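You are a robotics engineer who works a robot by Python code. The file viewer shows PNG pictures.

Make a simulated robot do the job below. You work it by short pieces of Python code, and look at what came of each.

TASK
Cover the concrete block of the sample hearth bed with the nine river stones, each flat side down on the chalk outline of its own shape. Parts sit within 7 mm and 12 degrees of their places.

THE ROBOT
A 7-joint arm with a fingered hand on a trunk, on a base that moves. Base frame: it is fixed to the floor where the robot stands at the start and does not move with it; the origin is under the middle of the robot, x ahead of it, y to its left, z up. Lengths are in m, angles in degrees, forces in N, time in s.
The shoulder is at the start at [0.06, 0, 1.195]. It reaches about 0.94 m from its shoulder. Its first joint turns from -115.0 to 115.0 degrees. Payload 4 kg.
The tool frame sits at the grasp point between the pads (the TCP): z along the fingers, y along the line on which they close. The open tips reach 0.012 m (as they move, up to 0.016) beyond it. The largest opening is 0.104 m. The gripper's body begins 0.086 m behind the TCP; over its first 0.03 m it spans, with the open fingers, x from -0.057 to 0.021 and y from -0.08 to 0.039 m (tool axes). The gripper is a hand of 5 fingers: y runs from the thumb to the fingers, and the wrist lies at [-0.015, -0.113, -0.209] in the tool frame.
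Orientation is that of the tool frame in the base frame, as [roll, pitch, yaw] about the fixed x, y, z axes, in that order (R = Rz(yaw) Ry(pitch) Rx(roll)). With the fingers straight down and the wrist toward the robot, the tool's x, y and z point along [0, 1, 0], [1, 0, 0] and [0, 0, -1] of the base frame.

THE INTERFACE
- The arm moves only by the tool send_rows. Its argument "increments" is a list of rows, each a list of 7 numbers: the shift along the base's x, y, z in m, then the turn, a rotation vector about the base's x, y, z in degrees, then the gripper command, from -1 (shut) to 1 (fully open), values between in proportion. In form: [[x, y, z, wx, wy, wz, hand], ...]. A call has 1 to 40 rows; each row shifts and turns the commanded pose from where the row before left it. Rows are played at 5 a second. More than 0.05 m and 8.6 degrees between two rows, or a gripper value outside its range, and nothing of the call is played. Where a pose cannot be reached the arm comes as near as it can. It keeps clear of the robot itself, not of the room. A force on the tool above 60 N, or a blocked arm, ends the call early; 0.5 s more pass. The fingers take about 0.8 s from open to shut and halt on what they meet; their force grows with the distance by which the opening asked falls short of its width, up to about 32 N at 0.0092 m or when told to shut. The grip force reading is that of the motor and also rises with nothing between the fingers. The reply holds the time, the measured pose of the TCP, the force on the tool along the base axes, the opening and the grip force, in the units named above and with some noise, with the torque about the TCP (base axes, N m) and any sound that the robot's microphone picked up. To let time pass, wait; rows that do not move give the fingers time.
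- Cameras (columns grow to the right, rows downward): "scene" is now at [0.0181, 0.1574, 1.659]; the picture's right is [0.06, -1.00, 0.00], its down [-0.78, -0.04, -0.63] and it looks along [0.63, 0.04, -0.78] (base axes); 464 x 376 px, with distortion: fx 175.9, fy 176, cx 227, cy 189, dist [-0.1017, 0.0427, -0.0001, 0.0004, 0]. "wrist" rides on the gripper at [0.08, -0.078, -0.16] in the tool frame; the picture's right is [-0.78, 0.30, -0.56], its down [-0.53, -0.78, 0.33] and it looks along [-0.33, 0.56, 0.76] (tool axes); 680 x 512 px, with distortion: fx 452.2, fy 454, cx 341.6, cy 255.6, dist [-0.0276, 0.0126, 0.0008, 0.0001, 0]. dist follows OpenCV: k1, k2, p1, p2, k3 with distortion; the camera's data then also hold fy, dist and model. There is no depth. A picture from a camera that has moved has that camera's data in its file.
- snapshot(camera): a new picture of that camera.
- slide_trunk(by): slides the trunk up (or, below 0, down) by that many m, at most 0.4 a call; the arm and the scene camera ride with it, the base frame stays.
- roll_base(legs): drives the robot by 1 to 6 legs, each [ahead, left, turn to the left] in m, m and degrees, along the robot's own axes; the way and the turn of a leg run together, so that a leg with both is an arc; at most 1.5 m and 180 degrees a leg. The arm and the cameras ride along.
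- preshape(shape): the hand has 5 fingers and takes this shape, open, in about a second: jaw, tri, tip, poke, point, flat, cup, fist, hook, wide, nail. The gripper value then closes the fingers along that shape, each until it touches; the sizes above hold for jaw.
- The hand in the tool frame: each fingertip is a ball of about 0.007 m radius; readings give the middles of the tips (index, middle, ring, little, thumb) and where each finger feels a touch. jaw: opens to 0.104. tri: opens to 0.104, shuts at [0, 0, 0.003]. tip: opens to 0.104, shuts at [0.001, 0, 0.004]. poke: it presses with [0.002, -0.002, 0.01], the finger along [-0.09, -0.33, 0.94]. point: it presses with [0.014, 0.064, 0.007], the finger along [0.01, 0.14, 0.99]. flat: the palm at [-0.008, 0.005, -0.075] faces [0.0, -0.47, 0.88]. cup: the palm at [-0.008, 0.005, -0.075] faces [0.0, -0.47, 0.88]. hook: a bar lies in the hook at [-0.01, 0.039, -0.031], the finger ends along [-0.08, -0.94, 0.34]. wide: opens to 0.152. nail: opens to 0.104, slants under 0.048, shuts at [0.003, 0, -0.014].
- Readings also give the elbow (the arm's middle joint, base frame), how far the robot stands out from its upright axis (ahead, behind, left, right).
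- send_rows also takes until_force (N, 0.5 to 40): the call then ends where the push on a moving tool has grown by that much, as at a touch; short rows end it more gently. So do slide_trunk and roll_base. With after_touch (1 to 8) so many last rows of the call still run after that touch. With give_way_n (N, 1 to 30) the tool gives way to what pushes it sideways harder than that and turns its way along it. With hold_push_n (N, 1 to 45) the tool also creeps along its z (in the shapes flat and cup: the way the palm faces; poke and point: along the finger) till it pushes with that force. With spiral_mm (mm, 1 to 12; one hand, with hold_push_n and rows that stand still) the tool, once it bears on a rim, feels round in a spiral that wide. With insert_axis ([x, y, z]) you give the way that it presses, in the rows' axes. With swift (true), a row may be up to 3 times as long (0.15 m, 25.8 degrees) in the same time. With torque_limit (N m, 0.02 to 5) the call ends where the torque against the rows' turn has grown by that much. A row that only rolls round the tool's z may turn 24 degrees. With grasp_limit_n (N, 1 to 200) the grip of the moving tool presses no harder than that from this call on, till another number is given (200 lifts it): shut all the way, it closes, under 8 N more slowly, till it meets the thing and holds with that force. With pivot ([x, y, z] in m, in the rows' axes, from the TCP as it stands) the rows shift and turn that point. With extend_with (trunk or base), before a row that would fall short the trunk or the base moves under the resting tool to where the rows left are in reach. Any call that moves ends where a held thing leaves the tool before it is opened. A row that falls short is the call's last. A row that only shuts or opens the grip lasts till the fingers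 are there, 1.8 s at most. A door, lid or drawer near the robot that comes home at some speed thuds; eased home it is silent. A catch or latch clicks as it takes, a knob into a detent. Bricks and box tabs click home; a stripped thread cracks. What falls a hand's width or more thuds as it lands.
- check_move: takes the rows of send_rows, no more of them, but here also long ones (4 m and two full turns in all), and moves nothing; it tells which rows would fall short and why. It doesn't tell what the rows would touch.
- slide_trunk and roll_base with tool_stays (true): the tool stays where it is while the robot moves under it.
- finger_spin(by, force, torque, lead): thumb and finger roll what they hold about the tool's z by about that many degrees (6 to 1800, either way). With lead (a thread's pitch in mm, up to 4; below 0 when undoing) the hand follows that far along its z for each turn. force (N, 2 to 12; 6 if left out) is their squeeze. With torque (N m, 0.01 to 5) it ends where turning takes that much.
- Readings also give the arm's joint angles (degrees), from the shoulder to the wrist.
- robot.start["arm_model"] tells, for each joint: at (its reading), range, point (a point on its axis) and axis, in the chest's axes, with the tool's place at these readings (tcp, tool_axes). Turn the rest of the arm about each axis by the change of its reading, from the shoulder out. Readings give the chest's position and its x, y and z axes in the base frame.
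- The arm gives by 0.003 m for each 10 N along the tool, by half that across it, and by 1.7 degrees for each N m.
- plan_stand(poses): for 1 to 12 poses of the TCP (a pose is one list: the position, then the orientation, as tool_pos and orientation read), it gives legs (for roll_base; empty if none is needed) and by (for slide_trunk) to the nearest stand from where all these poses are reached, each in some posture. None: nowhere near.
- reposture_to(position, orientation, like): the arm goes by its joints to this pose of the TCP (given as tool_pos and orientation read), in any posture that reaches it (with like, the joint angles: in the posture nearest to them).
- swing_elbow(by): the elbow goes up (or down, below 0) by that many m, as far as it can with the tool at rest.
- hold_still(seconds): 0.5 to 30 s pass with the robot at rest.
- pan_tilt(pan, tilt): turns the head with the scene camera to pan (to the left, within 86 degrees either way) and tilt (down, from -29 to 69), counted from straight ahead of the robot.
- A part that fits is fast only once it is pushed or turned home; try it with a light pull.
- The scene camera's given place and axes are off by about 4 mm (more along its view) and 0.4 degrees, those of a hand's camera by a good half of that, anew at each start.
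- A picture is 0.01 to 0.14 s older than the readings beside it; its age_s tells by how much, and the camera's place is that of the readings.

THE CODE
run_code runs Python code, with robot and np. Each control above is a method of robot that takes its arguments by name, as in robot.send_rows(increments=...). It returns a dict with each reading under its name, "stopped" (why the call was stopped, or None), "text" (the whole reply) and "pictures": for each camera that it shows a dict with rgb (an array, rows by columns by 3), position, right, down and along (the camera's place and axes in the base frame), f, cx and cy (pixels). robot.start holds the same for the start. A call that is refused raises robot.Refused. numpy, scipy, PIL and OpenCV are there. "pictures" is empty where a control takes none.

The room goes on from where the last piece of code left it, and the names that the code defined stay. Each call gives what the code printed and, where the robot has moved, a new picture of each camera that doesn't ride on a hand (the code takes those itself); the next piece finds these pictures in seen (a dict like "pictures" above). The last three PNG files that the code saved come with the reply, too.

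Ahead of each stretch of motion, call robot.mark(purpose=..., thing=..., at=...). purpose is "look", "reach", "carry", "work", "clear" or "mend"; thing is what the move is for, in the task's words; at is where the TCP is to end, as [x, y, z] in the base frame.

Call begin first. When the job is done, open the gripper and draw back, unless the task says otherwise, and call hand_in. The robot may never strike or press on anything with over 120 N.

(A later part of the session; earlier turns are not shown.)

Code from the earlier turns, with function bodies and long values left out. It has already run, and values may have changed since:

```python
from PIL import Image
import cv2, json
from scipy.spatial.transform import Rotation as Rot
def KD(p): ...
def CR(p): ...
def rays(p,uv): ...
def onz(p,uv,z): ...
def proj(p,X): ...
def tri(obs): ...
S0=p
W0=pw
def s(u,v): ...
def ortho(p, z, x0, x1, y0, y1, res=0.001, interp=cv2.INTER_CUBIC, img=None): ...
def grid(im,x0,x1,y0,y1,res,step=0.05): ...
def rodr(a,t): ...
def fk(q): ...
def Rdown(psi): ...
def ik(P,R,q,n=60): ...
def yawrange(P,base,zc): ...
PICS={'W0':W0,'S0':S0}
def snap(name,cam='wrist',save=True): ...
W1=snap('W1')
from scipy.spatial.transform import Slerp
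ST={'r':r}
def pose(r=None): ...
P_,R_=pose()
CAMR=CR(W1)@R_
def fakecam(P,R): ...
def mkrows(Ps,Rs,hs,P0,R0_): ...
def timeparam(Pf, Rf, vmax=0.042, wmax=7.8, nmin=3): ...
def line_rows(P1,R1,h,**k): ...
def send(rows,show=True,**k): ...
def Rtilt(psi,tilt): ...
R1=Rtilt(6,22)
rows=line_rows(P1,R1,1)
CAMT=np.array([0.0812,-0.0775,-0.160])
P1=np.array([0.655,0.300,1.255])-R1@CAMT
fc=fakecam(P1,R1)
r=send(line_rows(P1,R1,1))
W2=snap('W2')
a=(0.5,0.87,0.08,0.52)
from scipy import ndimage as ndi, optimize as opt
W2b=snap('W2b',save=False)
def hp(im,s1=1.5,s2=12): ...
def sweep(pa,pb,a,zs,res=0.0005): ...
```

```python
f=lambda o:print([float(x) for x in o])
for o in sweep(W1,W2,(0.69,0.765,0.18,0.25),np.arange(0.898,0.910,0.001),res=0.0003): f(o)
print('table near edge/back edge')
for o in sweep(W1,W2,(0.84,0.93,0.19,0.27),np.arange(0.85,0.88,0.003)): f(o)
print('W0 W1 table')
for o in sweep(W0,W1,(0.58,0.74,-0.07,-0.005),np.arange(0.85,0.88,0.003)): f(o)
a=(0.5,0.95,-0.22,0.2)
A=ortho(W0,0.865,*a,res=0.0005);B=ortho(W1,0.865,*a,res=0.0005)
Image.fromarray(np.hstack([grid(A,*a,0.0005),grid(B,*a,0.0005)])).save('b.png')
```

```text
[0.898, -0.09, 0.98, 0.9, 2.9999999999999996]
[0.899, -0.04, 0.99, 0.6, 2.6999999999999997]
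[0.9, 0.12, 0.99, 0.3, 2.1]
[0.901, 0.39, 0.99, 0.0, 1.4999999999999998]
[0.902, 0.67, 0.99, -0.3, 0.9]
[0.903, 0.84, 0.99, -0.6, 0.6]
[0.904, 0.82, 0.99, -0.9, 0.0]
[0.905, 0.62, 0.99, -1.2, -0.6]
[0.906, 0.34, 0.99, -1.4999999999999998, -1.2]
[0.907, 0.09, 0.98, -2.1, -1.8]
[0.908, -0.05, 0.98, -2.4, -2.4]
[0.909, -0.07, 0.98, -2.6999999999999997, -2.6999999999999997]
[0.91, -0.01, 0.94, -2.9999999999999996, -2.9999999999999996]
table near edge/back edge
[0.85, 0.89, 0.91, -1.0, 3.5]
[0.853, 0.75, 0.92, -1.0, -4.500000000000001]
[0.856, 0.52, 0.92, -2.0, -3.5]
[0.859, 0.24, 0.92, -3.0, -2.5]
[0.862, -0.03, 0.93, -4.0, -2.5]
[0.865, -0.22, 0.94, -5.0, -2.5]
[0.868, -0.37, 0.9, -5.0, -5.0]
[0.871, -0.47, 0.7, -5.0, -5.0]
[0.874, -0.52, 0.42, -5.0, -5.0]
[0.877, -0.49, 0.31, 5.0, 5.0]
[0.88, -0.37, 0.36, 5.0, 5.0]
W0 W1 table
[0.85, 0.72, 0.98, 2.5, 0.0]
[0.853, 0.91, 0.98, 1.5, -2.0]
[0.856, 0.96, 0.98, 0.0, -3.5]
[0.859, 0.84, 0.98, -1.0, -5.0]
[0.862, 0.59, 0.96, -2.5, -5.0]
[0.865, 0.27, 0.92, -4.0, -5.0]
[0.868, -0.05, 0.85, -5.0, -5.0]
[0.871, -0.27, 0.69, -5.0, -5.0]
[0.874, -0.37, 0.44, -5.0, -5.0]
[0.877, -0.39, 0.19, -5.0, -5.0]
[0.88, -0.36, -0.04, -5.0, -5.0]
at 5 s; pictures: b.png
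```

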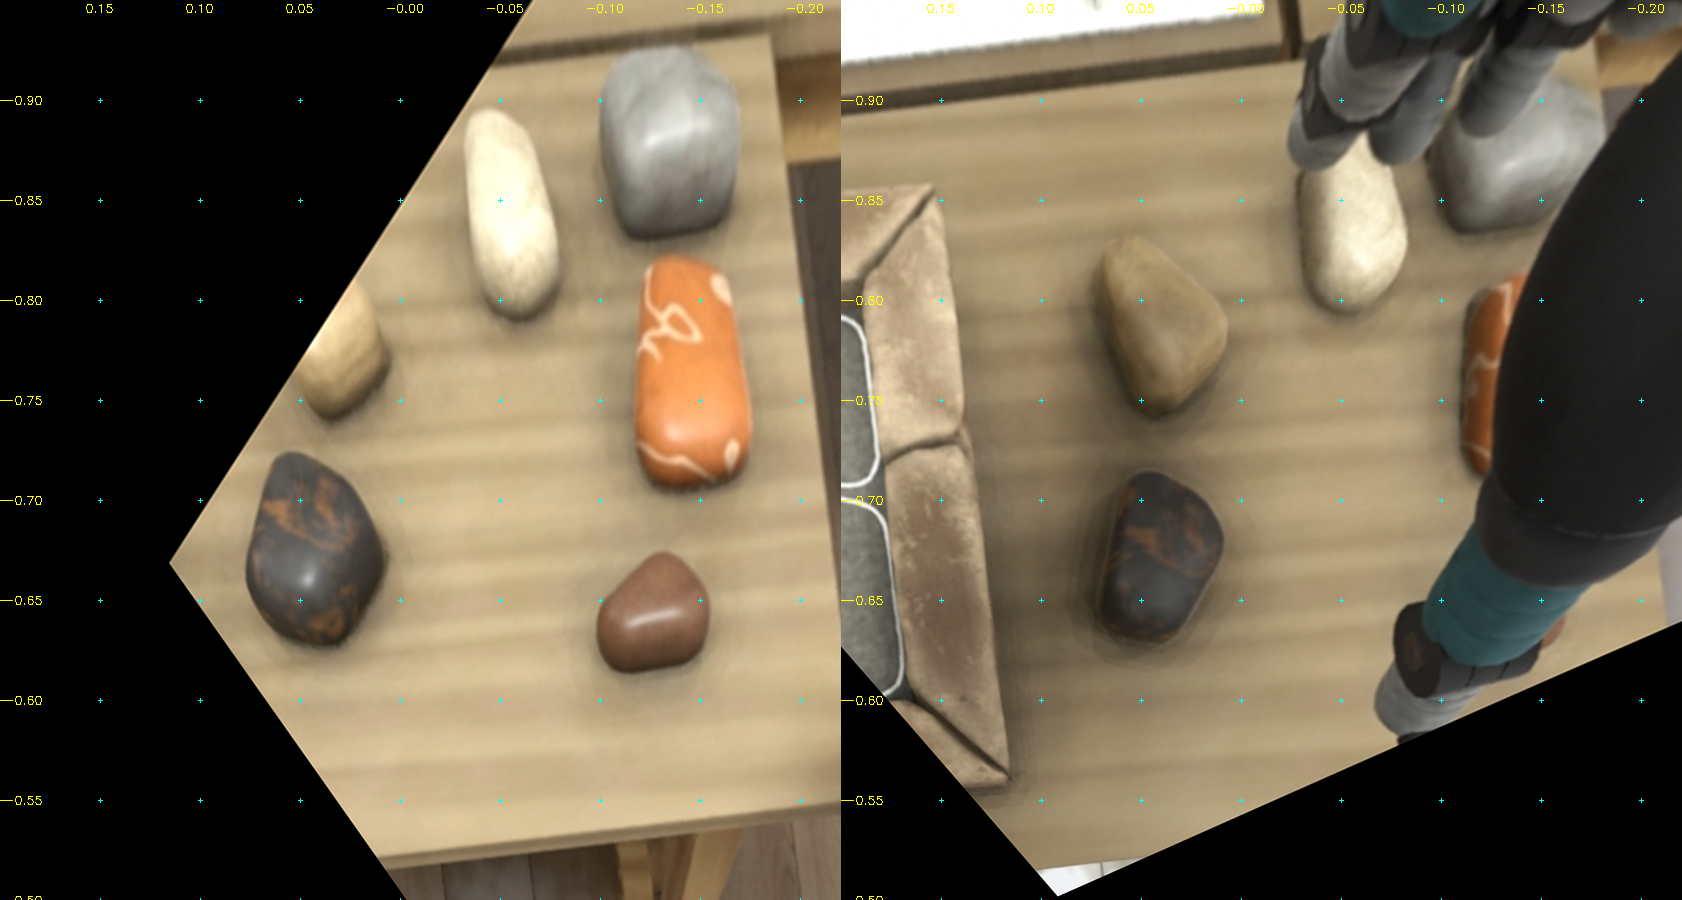

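```python
ZT=0.850; ZC=0.903
aB=(0.53,0.83,0.12,0.44); res=0.00025
O=ortho(W2,ZC,*aB,res=res); g=ndi.gaussian_filter(O.astype(np.float32).mean(2),1.0)
def topx(xy,a=aB,res=res): xy=np.array(xy).reshape(-1,2); return np.c_[(a[3]-xy[:,1])/res,(a[1]-xy[:,0])/res]
cam2=W2['position'][:2]; sc=(W2['position'][2]-ZC)/(W2['position'][2]-0.88)
seeds=dict(A=(0.74,0.32),B=(0.737,0.258),C=(0.735,0.195),D=(0.695,0.34),E=(0.665,0.278),F=(0.668,0.233),G=(0.638,0.185),H=(0.635,0.342),I=(0.603,0.272))
OUT={}
for k,c in seeds.items():
    c=cam2+(np.array(c)-cam2)*sc
    for it in range(2):
        pts=[]
        for t in np.radians(np.arange(0,360,2)):
            rr=np.arange(0.008,0.07,0.0001); xy=c+np.outer(rr,[np.cos(t),np.sin(t)]); px=topx(xy)
            v=ndi.map_coordinates(g,[px[:,1],px[:,0]],order=1)
            bg=np.array([np.median(v[max(0,i-50):max(1,i-15)]) for i in range(len(v))])
            j=np.argmax(v-bg>35)
            seg=v[j:j+22]; jj=j+np.argmax(seg); w=np.clip(v[jj-10:jj+11]-(v[jj]-25),0,None); rj=(w*rr[jj-10:jj+11]).sum()/w.sum()
            pts.append(c+rj*np.array([np.cos(t),np.sin(t)]))
        pts=np.array(pts); m=cv2.moments((pts*1000).astype(np.float32)); c=np.array([m['m10'],m['m01']])/m['m00']/1000
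    OUT[k]=dict(c=c,pts=pts)
    rect=cv2.minAreaRect((pts*1000).astype(np.float32))
    print(k,c.round(4),round(m['m00']),np.round(rect[1],1))
V=O.copy()
for k,o in OUT.items():
    cv2.polylines(V,[np.round(topx(o['pts'])*16).astype(np.int32)],True,(255,0,0),1,cv2.LINE_AA,4); cv2.putText(V,k,tuple(topx(o['c'])[0].astype(int)),0,1,(255,0,0),2)
Image.fromarray(grid(V,*aB,res)).save('a.png')
```

```text
A [0.7332 0.3213] 2625 [48.1 74.2]
B [0.732  0.2591] 2819 [62.7 54.6]
C [0.729  0.2012] 3453 [77.2 54.4]
D [0.6918 0.3399] 3591 [88.6 47.1]
E [0.6646 0.2798] 1773 [52.7 43.5]
F [0.6676 0.2373] 2529 [40.8 76.9]
G [0.6367 0.1916] 4410 [ 56.6 101.6]
H [0.6364 0.3391] 3209 [73.1 55.9]
I [0.6033 0.2714] 4397 [62.7 92.4]
at 5 s; pictures: a.png
```

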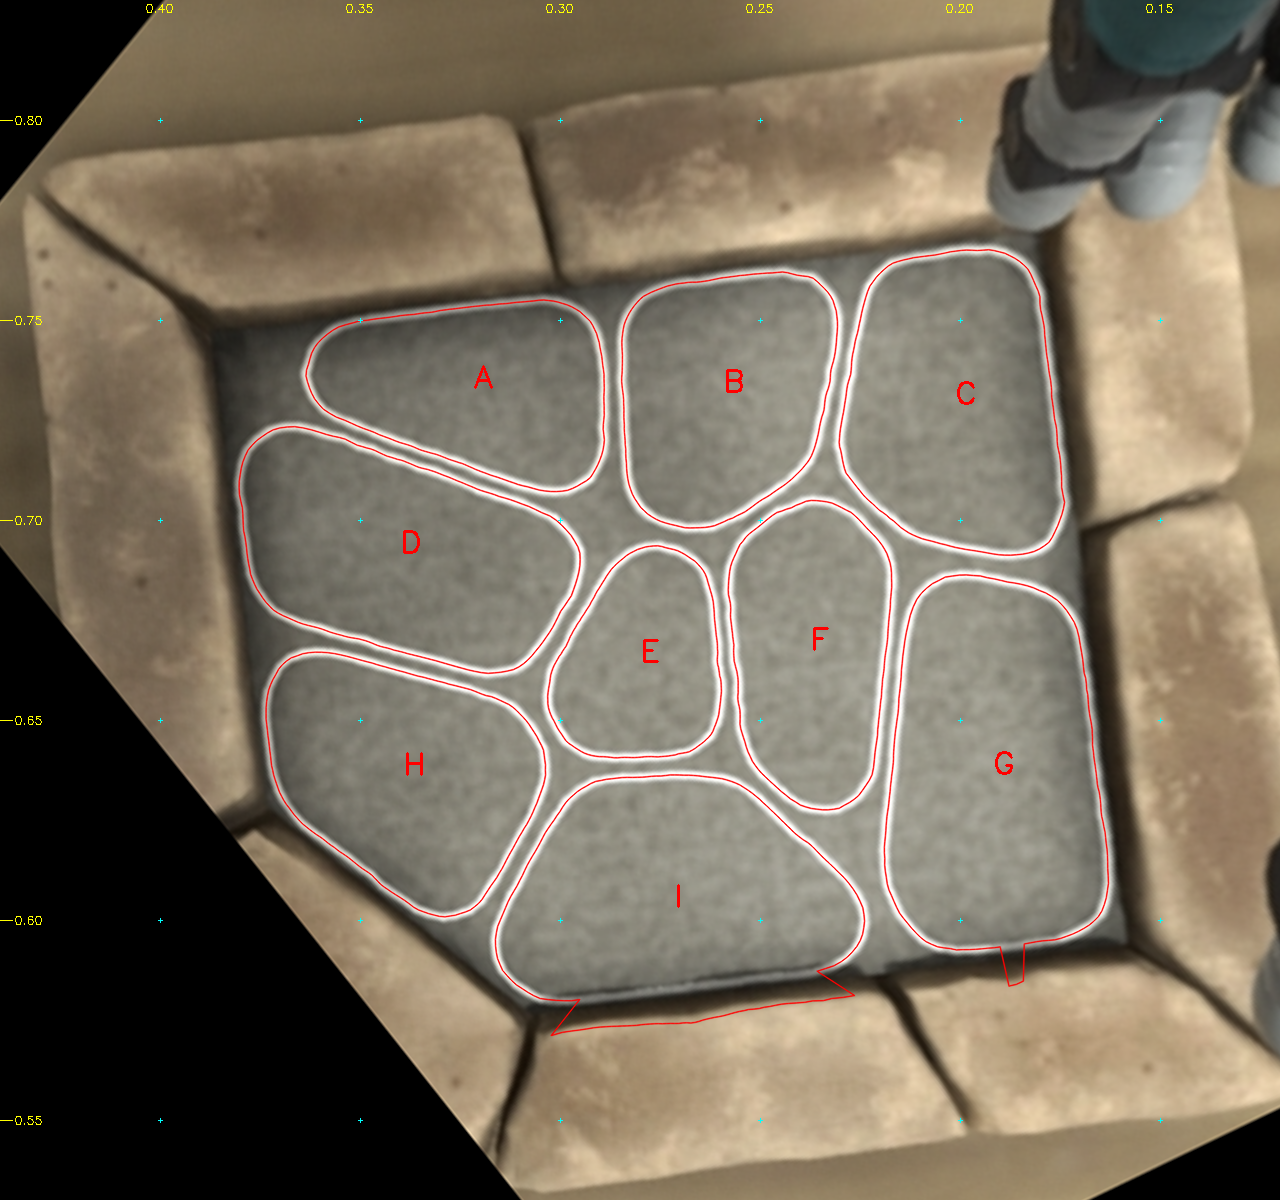

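```python
def centroid(pts):
    m=cv2.moments(((pts-pts.mean(0))*1000).astype(np.float32)); return pts.mean(0)+np.array([m['m10'],m['m01']])/m['m00']/1000
def resamp(pts,n=120):
    q=np.r_[pts,pts[:1]]; d=np.r_[0,np.cumsum(np.linalg.norm(np.diff(q,axis=0),axis=1))]; t=np.linspace(0,d[-1],n,endpoint=False)
    return np.c_[np.interp(t,d,q[:,0]),np.interp(t,d,q[:,1])]
for k,o in OUT.items():
    pts=o['pts']
    if k in 'IG':
        lim=0.5800+(0.300-pts[:,1])*0.113-0.002
        pts=pts[pts[:,0]>lim]
    h=cv2.convexHull((pts*1000).astype(np.float32))[:,0].astype(float)/1000
    pts=resamp(h); pts=ndi.gaussian_filter1d(pts,0.7,axis=0,mode='wrap')
    o['poly']=pts; o['c']=centroid(pts); o['loc']=pts-o['c']
    print(k,o['c'].round(4),np.round(cv2.minAreaRect((pts*1000).astype(np.float32))[1],1))
def crop(p,c,half=60,z=5):
    im=Image.fromarray(p['rgb']).crop((c[0]-half,c[1]-half,c[0]+half,c[1]+half)); return np.array(im.resize((2*half*z,2*half*z),Image.BICUBIC))
T=[crop(W0,(77,52),50),crop(W0,(243,40),50),crop(W0,(306,62),50),crop(W0,(278,122),50),crop(W0,(220,183),50),crop(W1,(204,338),50),crop(W1,(270,243),50),crop(W1,(355,268),50),crop(W1,(412,280),50)]
Image.fromarray(np.vstack([np.hstack(T[:3]),np.hstack(T[3:6]),np.hstack(T[6:])])).save('a.png')
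S1=snap('S1','scene',save=False)
a=(0.45,0.9,0.05,0.7)
Image.fromarray(grid(ortho(S1,0.865,*a,res=0.0005),*a,0.0005)).save('b.png')
```

```text
A [0.7332 0.3213] [47.9 74.2]
B [0.7321 0.2591] [62.7 54.6]
C [0.729  0.2012] [77.2 54.3]
D [0.6919 0.3399] [88.5 47. ]
E [0.6646 0.2798] [52.7 43.4]
F [0.6675 0.2373] [40.7 76.9]
G [0.6372 0.1916] [93.5 55.6]
H [0.6364 0.3391] [73.  55.7]
I [0.6066 0.2722] [53.9 92.2]
at 5 s; pictures: a.png, b.png
```

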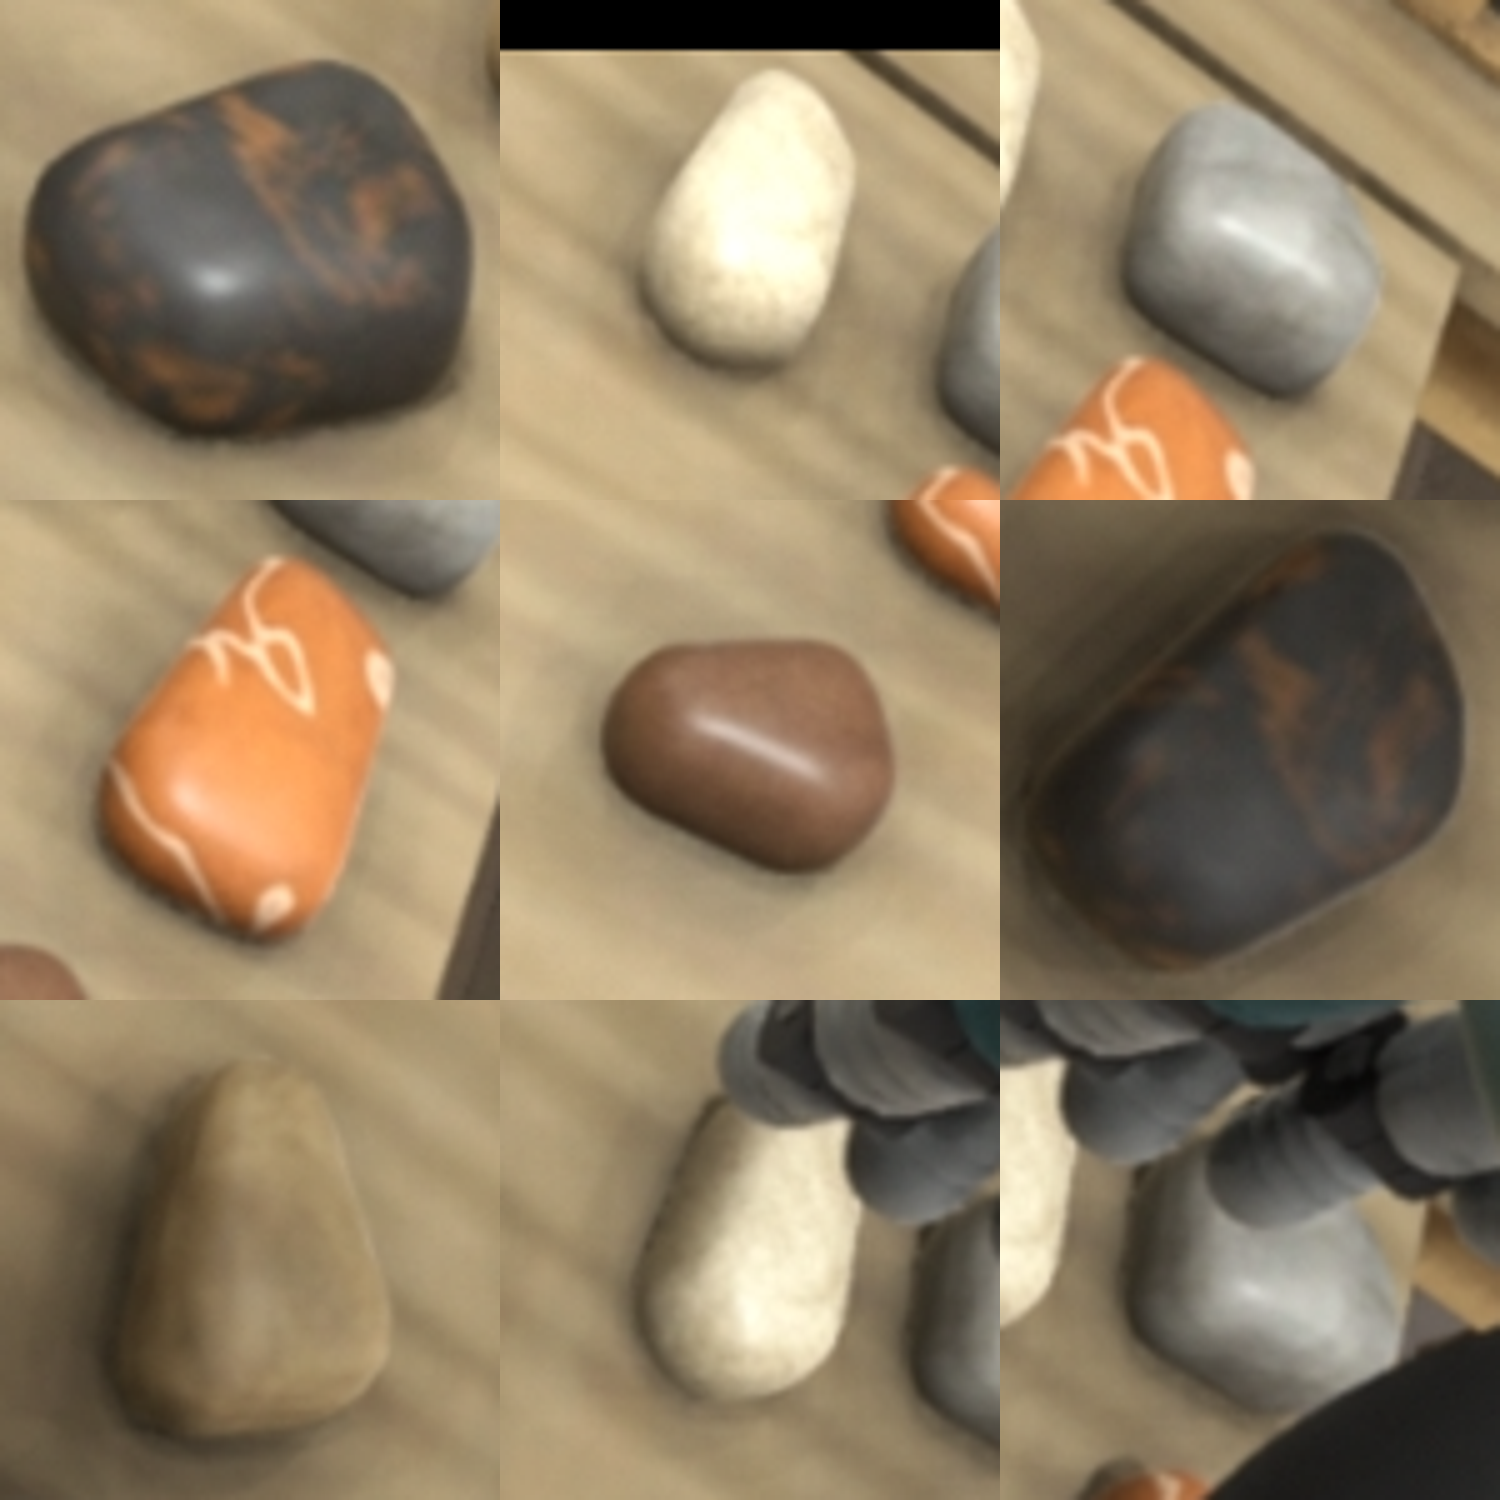

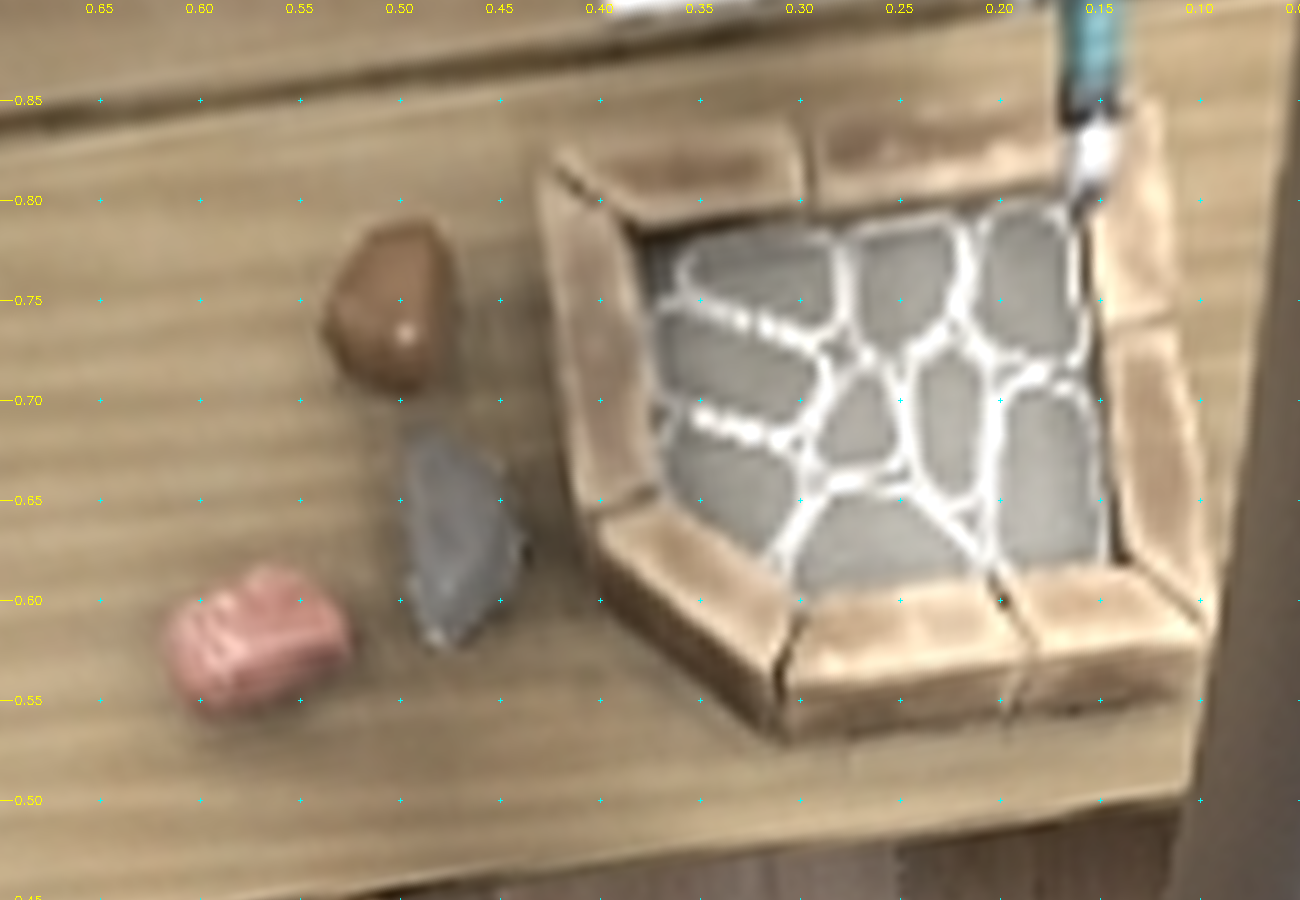

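```python
def tile(pts,i,c,half=50,z=5):
    pts=np.array(pts,float)-np.array([(i%3)*500,(i//3)*500]); return (pts+.5)/z-.5+np.array(c)-half
SIL={}
SIL['black']=[('W0',tile([(27,255),(35,190),(60,155),(130,122),(220,90),(300,63),(335,62),(380,85),(425,145),(460,200),(471,250),(467,320),(452,375),(420,402),(340,418),(260,430),(190,428),(150,408),(90,360),(45,315)],0,(77,52))),
 ('W1',tile([(1340,532),(1385,548),(1425,600),(1455,670),(1465,740),(1455,800),(1420,848),(1340,892),(1250,940),(1190,965),(1140,960),(1085,920),(1045,870),(1032,825),(1050,775),(1110,715),(1200,640),(1280,565)],5,(204,338)))]
SIL['white']=[('W0',tile([(775,69),(810,85),(840,130),(855,170),(848,220),(835,280),(815,335),(780,362),(735,367),(690,352),(658,315),(645,265),(655,215),(690,165),(725,115),(745,82)],1,(243,40))),
 ('W1',tile([(725,1100),(690,1150),(660,1220),(642,1280),(648,1335),(680,1380),(730,1400),(785,1388),(828,1355),(848,1290),(858,1220)],7,(355,268)))]
SIL['grey']=[('W0',tile([(1215,103),(1250,110),(1300,145),(1345,185),(1370,225),(1381,275),(1370,320),(1335,365),(1295,395),(1260,390),(1200,358),(1145,318),(1125,280),(1126,220),(1142,165),(1180,120)],2,(306,62))),
 ('W1',tile([(1150,1170),(1132,1230),(1125,1290),(1145,1335),(1200,1375),(1255,1410),(1400,1310),(1385,1260),(1350,1205)],8,(412,280)))]
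SIL['orange']=[('W0',tile([(280,558),(315,572),(360,615),(390,660),(392,700),(375,770),(355,850),(325,910),(290,937),(255,938),(190,910),(135,875),(105,835),(100,790),(118,745),(165,680),(215,615),(250,572)],3,(278,122)))]
SIL['sbrown']=[('W0',tile([(603,745),(615,695),(645,660),(690,644),(760,640),(820,640),(855,655),(880,700),(893,760),(885,810),(855,848),(810,872),(770,868),(700,838),(640,808),(612,780)],4,(220,183)))]
SIL['tan']=[('W1',tile([(260,1060),(300,1072),(330,1120),(360,1200),(385,1280),(391,1335),(378,1385),(335,1415),(260,1432),(190,1440),(140,1422),(115,1375),(120,1300),(145,1210),(175,1130),(215,1078)],6,(270,243)))]
def R2(t): t=np.radians(t); return np.array([[np.cos(t),-np.sin(t)],[np.sin(t),np.cos(t)]])
def profile(h,zw=0.3,n=2.6,sb=0.85):
    a=np.linspace(0,np.pi/2,10)[:-1]
    up=np.c_[np.cos(a)**(2/n),zw*h+(1-zw)*h*np.sin(a)**(2/n)]
    b=np.linspace(np.pi/2,0,5)[:-1]
    lo=np.c_[sb+(1-sb)*np.cos(b),zw*h*(1-np.sin(b))]
    return np.r_[lo,up,[[0.01,h]]]
def model(k,h,zw=0.3,n=2.6,sb=0.85,s0=1.0,step=2):
    L=OUT[k]['loc'][::step]*s0
    return np.concatenate([np.c_[L*s_,np.full(len(L),z)] for s_,z in profile(h,zw,n,sb)])
def placeM(M,x,y,th,z): return np.c_[M[:,:2]@R2(th).T+[x,y],M[:,2]+z]
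ANG=np.radians(np.arange(0,360,3)); DIRS=np.c_[np.cos(ANG),np.sin(ANG)]
def sdist(uvM,pts): return ((pts@DIRS.T)-(uvM@DIRS.T).max(0)).max(1)
def silres(X,obs): return np.concatenate([sdist(proj(PICS[n_],X),pts) for n_,pts in obs])
def fit(k,obs,x0,z=None,shape=(0.3,2.6,0.85,1.0),hfix=None):
    z=ZT if z is None else z
    def rs(v):
        h=hfix if hfix else v[3]
        return np.r_[silres(placeM(model(k,h,*shape),v[0],v[1],v[2],z),obs),(v[3]-(hfix or 0.036))*50]
    o=opt.least_squares(rs,x0,x_scale=[.001,.001,2,.002],diff_step=None,max_nfev=30)
    return o.x,np.sqrt(np.mean(o.fun[:-1]**2))
def match(obs,keys='ABCDEFGHI',z=None):
    n_,pts=obs[0]; c=onz(PICS[n_],pts,(z or ZT)+0.018).mean(0); out=[]
    for k in keys:
        for th in range(-180,180,45):
            v,e=fit(k,obs,[c[0],c[1],th,0.036],z); out.append((e,k,v))
    out.sort(key=lambda t:t[0]); u=[]
    for e,k,v in out:
        if not any(k==k2 and abs((v[2]-v2[2]+180)%360-180)<15 for _,k2,v2 in u): u.append((e,k,v))
    return u
FIT={}
for n_,obs in SIL.items():
    u=match(obs); FIT[n_]=u[0]
    print(n_,[(k,round(e,2),np.round(v,4).tolist()) for e,k,v in u[:3]])
```

```text
black [('C', np.float64(1.23), [0.6701, 0.042, 158.7653, 0.0465]), ('H', np.float64(2.62), [0.6689, 0.042, 99.3529, 0.0515]), ('I', np.float64(3.46), [0.6724, 0.0419, -106.7458, 0.0418])]
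white [('F', np.float64(1.02), [0.838, -0.0546, -167.1416, 0.0424]), ('A', np.float64(1.68), [0.8377, -0.0543, -65.5887, 0.0412]), ('D', np.float64(1.89), [0.8459, -0.0557, 117.3982, 0.0282])]
grey [('B', np.float64(0.8), [0.8694, -0.1327, 103.6317, 0.0491]), ('H', np.float64(1.38), [0.8716, -0.1324, -153.0382, 0.0458]), ('B', np.float64(1.45), [0.8697, -0.1339, -73.1511, 0.0496])]
orange [('G', np.float64(0.58), [0.758, -0.1444, 5.0753, 0.0454]), ('C', np.float64(1.38), [0.7496, -0.1436, 8.9664, 0.0622]), ('B', np.float64(2.01), [0.7433, -0.1432, 78.5952, 0.0712])]
sbrown [('E', np.float64(0.46), [0.6408, -0.127, 129.0666, 0.0412]), ('B', np.float64(1.59), [0.6525, -0.1279, 176.488, 0.0028]), ('B', np.float64(2.43), [0.6495, -0.1289, -41.6363, 0.0088])]
tan [('A', np.float64(0.99), [0.7817, 0.0423, -48.2244, 0.0525]), ('H', np.float64(2.03), [0.7857, 0.0418, -21.6198, 0.0418]), ('F', np.float64(2.24), [0.781, 0.0426, -147.0999, 0.0572])]
at 5 s; pictures: none, as the robot has not moved
```

```python
names=list(SIL)
KEY=dict(black='C',white='F',grey='B',orange='G',sbrown='E',tan='A',brown='H',greyL='I',pink='D')
def jointres(v):
    sh=v[:4]; off=v[4:6]; out=[]
    for i,n_ in enumerate(names):
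        x,y,th,h=v[6+4*i:10+4*i]
        X=placeM(model(KEY[n_],h,*sh),x,y,th,ZT)
        for pn,pts in SIL[n_]:
            out.append(sdist(proj(PICS[pn],X+(np.r_[off,0] if pn=='W0' else 0)),pts))
    out.append(off*200)
    return np.concatenate(out)
v0=np.r_[0.3,2.6,0.85,1.0,0,0,np.concatenate([FIT[n_][2] for n_ in names])]
o=opt.least_squares(jointres,v0,x_scale=np.r_[.05,.3,.03,.01,.001,.001,[.001,.001,2,.002]*6],max_nfev=40)
print(np.sqrt(np.mean(o.fun**2)),o.x[:6].round(4)); print(names); print(o.x[6:].reshape(-1,4).round(4))
SH=tuple(o.x[:4]); OFF0=o.x[4:6]; STN={n_:o.x[6+4*i:10+4*i].copy() for i,n_ in enumerate(names)}
def overlay(p,X,c=None,half=50,z=5,pts=None,extra=()):
    uv=proj(p,X)
    if c is None: c=np.round((uv.min(0)+uv.max(0))/2).astype(int)
    im=crop(p,c,half,z).copy()
    for j,U in enumerate([uv]+[proj(p,e) for e in extra]):
        q=((U-(np.array(c)-half)+.5)*z-.5); h=cv2.convexHull((q*16).astype(np.int32)); cv2.polylines(im,[h],True,(0,255,0) if j==0 else (0,255,255),1,cv2.LINE_AA,4)
    if pts is not None:
        for q in (pts-(np.array(c)-half)+.5)*z-.5: cv2.circle(im,tuple(np.round(q).astype(int)),2,(255,0,0),-1)
    return im
T=[]
for n_ in names:
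    x,y,th,h=STN[n_]; X=placeM(model(KEY[n_],h,*SH),x,y,th,ZT)
    for pn,pts in SIL[n_]: T.append(overlay(PICS[pn],X+(np.r_[OFF0,0] if pn=='W0' else 0),pts=pts))
Image.fromarray(np.vstack([np.hstack(T[:3]),np.hstack(T[3:6]),np.hstack(T[6:])])).save('a.png')
print(profile(0.045,*SH[:3]).round(4))
```

```text
0.6528508366211748 [3.1190e-01 4.0509e+00 8.5930e-01 1.0090e+00 3.0000e-03 1.0000e-04]
['black', 'white', 'grey', 'orange', 'sbrown', 'tan']
[[ 6.695000e-01  4.230000e-02  1.592370e+02  3.730000e-02]
 [ 8.375000e-01 -5.460000e-02 -1.670776e+02  3.490000e-02]
 [ 8.687000e-01 -1.329000e-01  1.034741e+02  4.270000e-02]
 [ 7.560000e-01 -1.446000e-01  4.707800e+00  3.680000e-02]
 [ 6.384000e-01 -1.271000e-01  1.299699e+02  3.400000e-02]
 [ 7.823000e-01  4.210000e-02 -4.880550e+01  4.430000e-02]]
[[0.8593 0.    ]
 [0.9131 0.0011]
 [0.9588 0.0041]
 [0.9893 0.0087]
 [1.     0.014 ]
 [0.9925 0.0271]
 [0.9698 0.0323]
 [0.9314 0.036 ]
 [0.8767 0.0389]
 [0.804  0.0412]
 [0.7102 0.0429]
 [0.5888 0.0441]
 [0.4213 0.0448]
 [0.01   0.045 ]]
at 5 s; pictures: a.png
```

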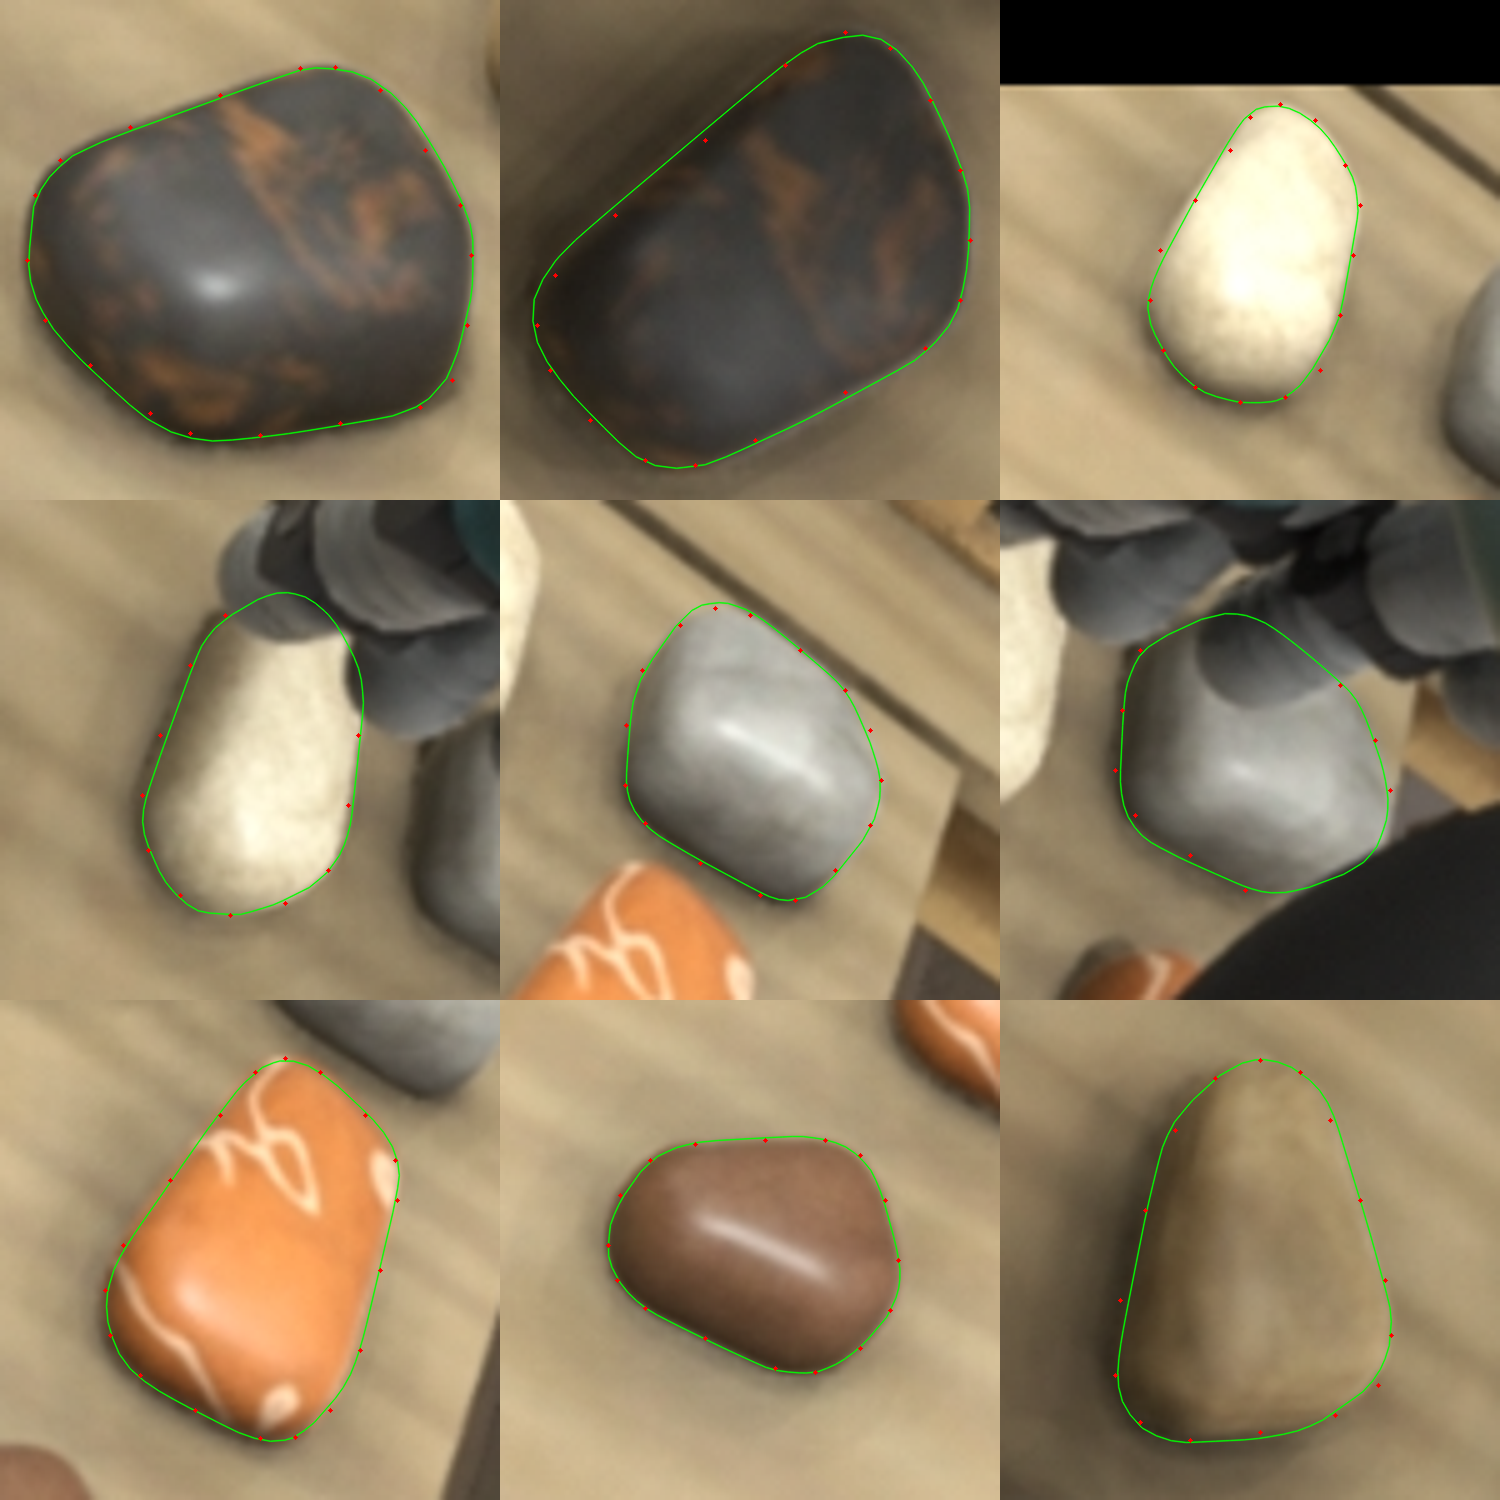

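```python
robot.mark(purpose="reach",thing="first river stone")
r=robot.preshape(shape='tri'); ST['r']=r; print(r['text'])
W3=snap('W3')
```

```text
clock: 5.7
tool_pos: [0.6755, 0.2222, 1.0776]
orientation: [-158.1, -0.1, 95.9]
ft_force: [0.2, 0.4, -0.9]
wrist_torque: [0.01, -0.02, 0.03]
grip_width: 0.102
grasp_force: 0.0
shape: tri
fingertips: [[0.0091, 0.0585, 0.004], [-0.0094, 0.0589, 0.0043], [-0.0251, -0.007, -0.0523], [-0.0361, -0.0088, -0.0565], [0.0003, -0.0597, 0.002]]
joint angles: [-13.5, 25.2, -21.4, 101.1, 15.8, 41.1, -15.3]
elbow: [0.3608, 0.2323, 1.5118]
trunk travel left (down, up): [-0.775, 0.215]
robot x, y, heading: [0.1621, 0.1802, 6.1]
stands out: [0.602, 0.276, 0.276, 0.276]
chest position: [0.1629, 0.1777, 1.1954]
chest axes: [[0.9944, 0.1058, -0.0014], [-0.1058, 0.9944, -0.0007], [0.0013, 0.0008, 1.0]]
head pan, tilt: [3.3, 51.1]
at 6 s; pictures: scene, W3.png
```

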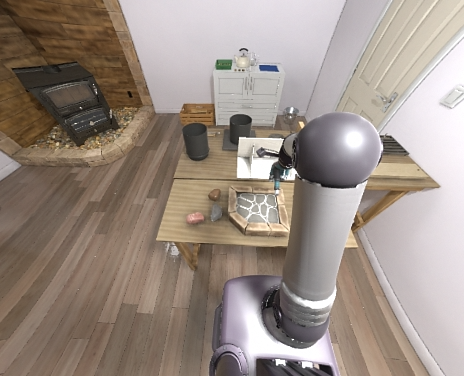

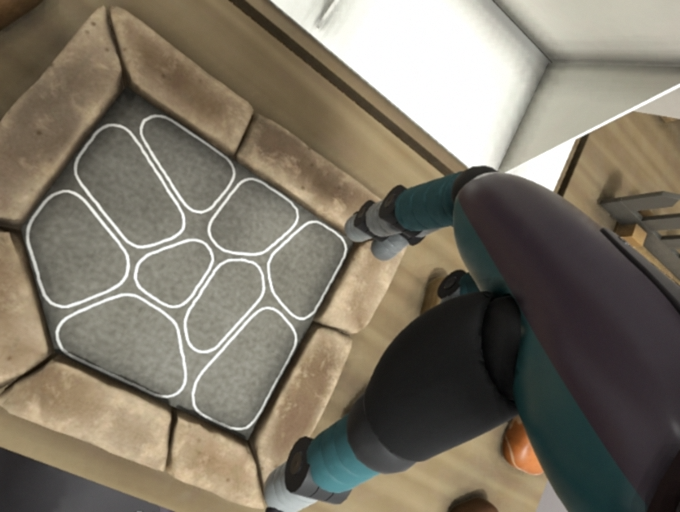

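```python
HT=dict(A=.044,B=.043,C=.038,D=.040,E=.034,F=.035,G=.037,H=.042,I=.038)
A1=np.radians(np.arange(0,360,1.0)); D1=np.c_[np.cos(A1),np.sin(A1)]
SUP={k:ndi.gaussian_filter1d((o['loc']@D1.T).max(0),3,mode='wrap') for k,o in OUT.items()}
def sd2(k,xy,s_=1.0):  # signed distance to outline k scaled by s_, local coords ; also the normal angle
    v=np.atleast_2d(xy)@D1.T-SUP[k]*s_; return v.max(1),v.argmax(1)
def contact(k,psi,t,side,rad,s_=0.985):
    u=np.array([np.cos(np.radians(psi)),np.sin(np.radians(psi))]); w=np.array([-u[1],u[0]])
    du=D1@u*side; m=du>0.05
    lam=((SUP[k]*s_+rad-t*(D1@w))[m]/du[m]); j=lam.argmin()
    return t*w+side*lam[j]*u, D1[m][j], lam[j]
RF,RT=0.0073,0.008
def need_mu(cs,ns):
    # smallest cone angle with an internal force equilibrium (planar); thumb first
    best=90
    pT=cs[0]-ns[0]*RT
    for ang in (5,10,15,20,25,30,35,40,45):
        cols=[]
        for c,n,rad in zip(cs,ns,(RT,RF,RF)):
            p_=c-n*rad
            for sg in(-1,1):
                f_=-R2(sg*ang)@n; cols.append([f_[0],f_[1],(p_[0]*f_[1]-p_[1]*f_[0])*30])
        M=np.array(cols).T
        Aeq=np.r_[M,[[1,1,0,0,0,0]]]; 
        x,rn=opt.nnls(np.r_[Aeq],np.r_[-(M[:,2:].sum(1))*0.06,1])
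        if rn<1e-6: return ang
    return 90
GR={}
for k in OUT:
    L=[]
    for psi in range(0,360,5):
        for t in np.arange(-0.014,0.0141,0.002):
            c0,n0,l0=contact(k,psi,t,-1,RT); c1,n1,l1=contact(k,psi,t+0.009,1,RF); c2,n2,l2=contact(k,psi,t-0.009,1,RF)
            wdt=l0+max(l1,l2)-RT-RF
            if wdt>0.094: continue
            u=np.array([np.cos(np.radians(psi)),np.sin(np.radians(psi))])
            dev=np.degrees(np.arccos(np.clip([-n0@u,n1@u,n2@u],-1,1)))
            if dev.max()>48: continue
            a_=need_mu([c0,c1,c2],[n0,n1,n2])
            if a_>35: continue
            L.append(dict(psi=psi,t=t,cs=np.array([c0,c1,c2]),dev=dev,mu=a_,w=wdt,dl=abs(l1-l2),u=u,l=(l0,l1,l2)))
    GR[k]=L; print(k,len(L))
def hgof(k): return max(0.025,0.66*HT[k]) if k not in 'EF' else 0.021
def dropneed(k,g,j,marg=0.0008,opn=0.003):
    cs=g['cs']+OUT[k]['c']-OUT[j]['c']; sg=np.array([-1,1,1])[:,None]
    P=np.r_[cs,cs+sg*g['u']*opn]; rad=np.array([RT,RF,RF]*2)+marg
    if (sd2(j,P)[0]-rad).min()>0: return 0.
    need=-1
    for s_,z in profile(HT[j],0.31,3.6,0.86)[4:]:
        d=np.clip(sd2(j,P,s_)[0],0,None); m=d<rad
        if m.any(): need=max(need,(z+np.sqrt(rad[m]**2-d[m]**2)).max())
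    return max(0,need-hgof(k))
KS='ABCDEFGHI'
for k in KS:
    for g in GR[k]:
        g['drop']=np.array([0 if j==k or np.linalg.norm(OUT[j]['c']-OUT[k]['c'])>0.125 else dropneed(k,g,j) for j in KS])
        g['q']=(g['mu']/15)**2+(g['dev'].max()/30)**2+(g['t']/0.006)**2+(g['dl']/0.008)**2+max(0,g['w']-0.08)/0.01
DR={k:np.array([g['drop'] for g in GR[k]]) for k in KS}; QQ={k:np.array([g['q'] for g in GR[k]]) for k in KS}
def bestg(k,placed,wd=0.6):
    idx=[KS.index(j) for j in placed]
    d=DR[k][:,idx].max(1) if idx else np.zeros(len(QQ[k])); c=QQ[k]+wd*d*1000; i=c.argmin(); return c[i],i,d[i]
from functools import lru_cache
@lru_cache(None)
def dp(placed):
    if len(placed)==9: return 0,()
    b=(1e9,None)
    for k in KS:
        if k in placed: continue
        c,i,d=bestg(k,placed); c2,rest=dp(''.join(sorted(placed+k)))
        if c+c2<b[0]: b=(c+c2,((k,i,d),)+rest)
    return b
c,seq=dp(''); print(c)
for k,i,d in seq:
    g=GR[k][i]; print(k,'psi',g['psi'],'t',round(g['t'],3),'mu',g['mu'],'dev',g['dev'].round(),'w',round(g['w'],3),'dl',round(g['dl'],3),'drop',round(d*1000,1))
def drawplan(seq):
    V=O.copy()
    for n_,(k,i,d) in enumerate(seq):
        g=GR[k][i]; col=[(255,0,0),(0,255,0),(0,120,255),(255,255,0),(255,0,255),(0,255,255),(255,140,0),(140,0,255),(0,0,0)][n_]
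        for c,rad in zip(g['cs']+OUT[k]['c'],(RT,RF,RF)):
            cv2.circle(V,tuple(topx(c)[0].round().astype(int)),int(rad/res),col,2); cv2.line(V,tuple(topx(c)[0].round().astype(int)),tuple(topx(OUT[k]['c'])[0].round().astype(int)),col,1)
        cv2.putText(V,k+str(n_+1),tuple(topx(OUT[k]['c'])[0].astype(int)),0,1,col,2)
    Image.fromarray(V).save('a.png')
drawplan(seq)
```

```text
A 609
B 936
C 877
D 629
E 815
F 610
G 671
H 889
I 782
10.817347960874098
D psi 340 t 0.0 mu 5 dev [4. 1. 1.] w 0.047 dl 0.0 drop 0.0
A psi 260 t -0.002 mu 5 dev [ 2. 13.  5.] w 0.075 dl 0.002 drop 0.0
F psi 270 t 0.0 mu 5 dev [4. 2. 6.] w 0.04 dl 0.001 drop 0.0
E psi 170 t -0.002 mu 5 dev [ 7. 13. 11.] w 0.053 dl 0.002 drop 0.0
B psi 320 t 0.0 mu 15 dev [13. 30. 25.] w 0.068 dl 0.001 drop 0.0
H psi 240 t 0.002 mu 5 dev [8. 8. 1.] w 0.072 dl 0.001 drop 0.0
I psi 280 t -0.006 mu 5 dev [ 1. 33.  7.] w 0.09 dl 0.006 drop 0.0
G psi 185 t 0.0 mu 5 dev [8. 5. 3.] w 0.092 dl 0.0 drop 0.0
C psi 30 t -0.004 mu 15 dev [12. 23. 19.] w 0.076 dl 0.0 drop 0.0
at 6 s; pictures: a.png
```

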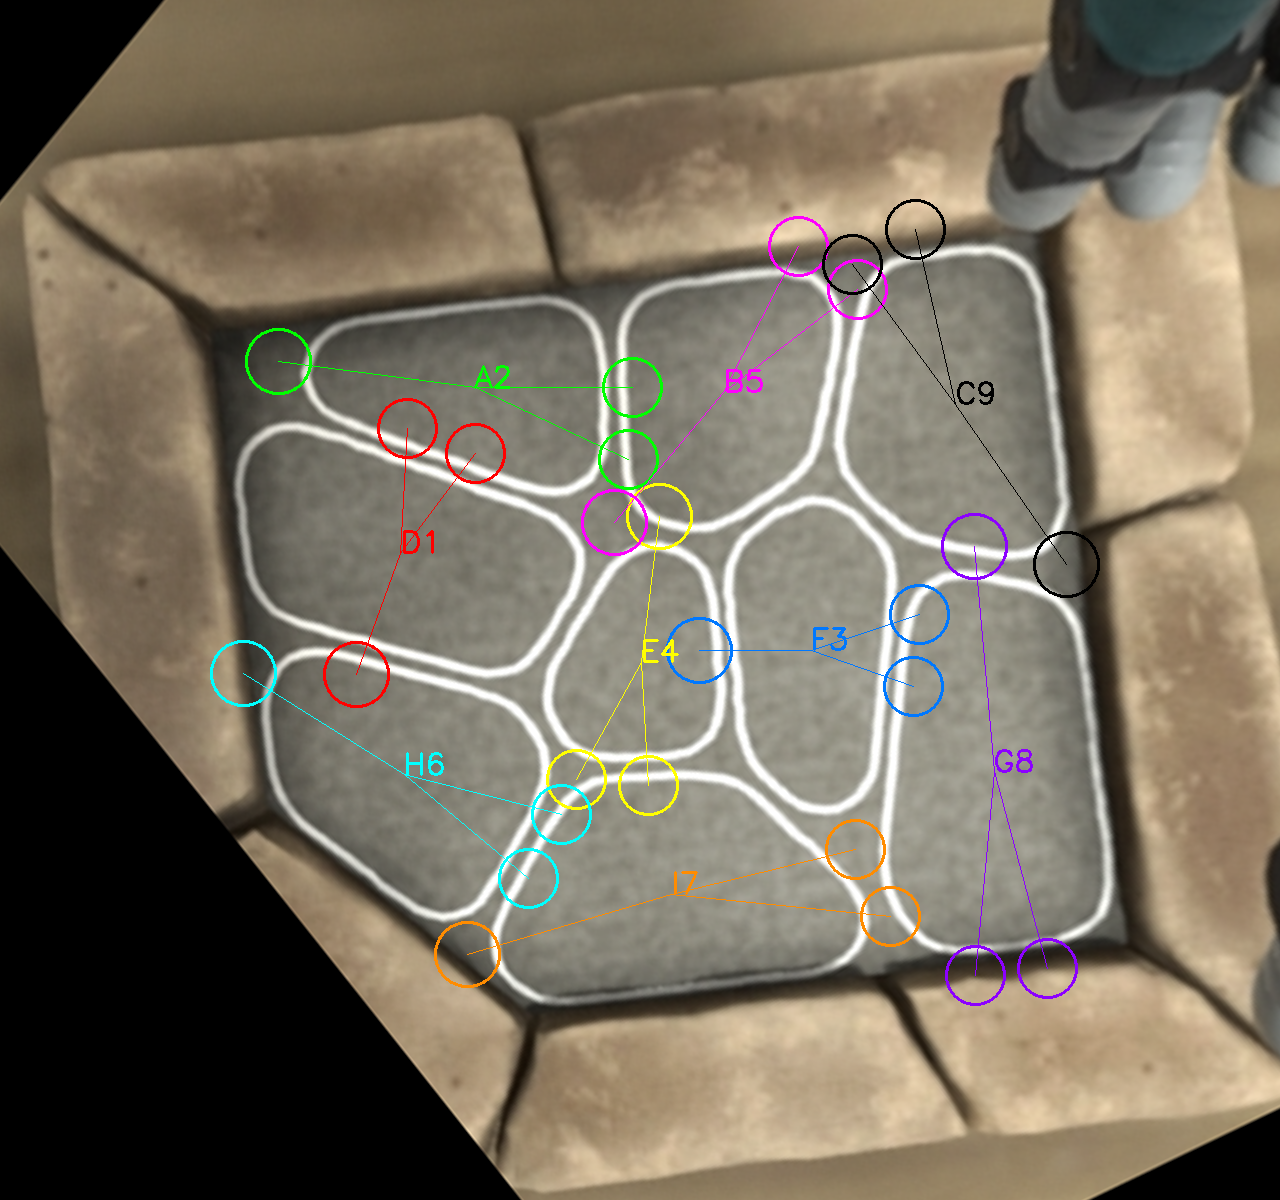

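```python
def o2img(pts,p,z,a,res): pts=np.array(pts,float); return proj(p,np.c_[a[1]-pts[:,1]*res,a[3]-pts[:,0]*res,np.full(len(pts),z)])
aL=(0.45,0.9,0.05,0.7)
SL=dict(brown=[(420,218),(445,240),(455,290),(445,350),(425,388),(390,392),(345,368),(322,330),(340,280),(375,235)],
 greyL=[(425,425),(465,445),(505,485),(527,545),(505,595),(465,640),(435,650),(412,620),(407,540),(405,460)],
 pink=[(275,565),(315,580),(345,615),(350,645),(300,680),(240,710),(200,710),(175,680),(165,640),(185,605),(230,585)])
SH=(0.31,3.7,0.86,1.008)
def fit(k,obs,x0,z=None,shape=None,hfix=None):
    z=ZT if z is None else z; shape=shape or SH
    def rs(v):
        h=hfix if hfix else v[3]
        return np.r_[silres(placeM(model(k,h,*shape),v[0],v[1],v[2],z),obs),(v[3]-(hfix or 0.039))*50]
    o=opt.least_squares(rs,x0,x_scale=[.001,.001,2,.002],max_nfev=30)
    return o.x,np.sqrt(np.mean(o.fun[:-1]**2))
for n_,pts in SL.items():
    obs=[('S1',o2img(pts,S1,0.865,aL,0.0005))]
    u=match(obs,'DHI'); print(n_,[(k,round(float(e),2),np.round(v,4).tolist()) for e,k,v in u[:4]])
    STN[n_]=[v for e,k,v in u if k==KEY[n_]][0]
# scene camera bias from the outlines
A=hp(ortho(S1,ZC,0.59,0.77,0.19,0.38,res=0.0005),3,20);B=hp(ortho(W2,ZC,0.59,0.77,0.19,0.38,res=0.0005),5,20)
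m=30;c=cv2.matchTemplate(A,B[m:-m,m:-m],cv2.TM_CCOEFF_NORMED); i=np.unravel_index(c.argmax(),c.shape); print(c.max(),-(i[0]-m)*.5,-(i[1]-m)*.5)
SB=np.array([-(i[0]-m)*.0005,-(i[1]-m)*.0005])
BASE=(0.1625,0.178,6.07)
for n_ in STN: print(n_,yawrange((*STN[n_][:2],0.878),BASE,1.195))
```

```text
brown [('H', 0.13, [0.7445, 0.5022, -84.4373, 0.0373]), ('I', 0.5, [0.7481, 0.5036, 75.0796, 0.0249]), ('D', 0.56, [0.7474, 0.5021, 87.8199, 0.0344]), ('H', 0.61, [0.7437, 0.4998, 64.4294, 0.041])]
greyL [('I', 0.35, [0.6272, 0.4707, -96.0322, 0.0492]), ('H', 0.62, [0.6203, 0.4697, 104.7095, 0.0704]), ('D', 0.66, [0.6234, 0.4697, 103.6596, 0.0569]), ('D', 0.89, [0.6228, 0.469, -78.8186, 0.0602])]
pink [('D', 0.17, [0.58, 0.5719, -136.5184, 0.0378]), ('I', 0.49, [0.5819, 0.5735, 18.3683, 0.0337]), ('D', 0.53, [0.5787, 0.5716, 45.2728, 0.0385]), ('I', 0.88, [0.5791, 0.5691, -151.6776, 0.0384])]
0.87961435 -2.5 -6.5
black [-238, 192]
white [-121, 69]
grey [-96, 34]
orange [-152, 78]
sbrown [-257, 153]
tan [-174, 146]
brown [-99, 51]
greyL [-185, 235]
pink [-173, 237]
at 6 s; pictures: none, as the robot has not moved
```

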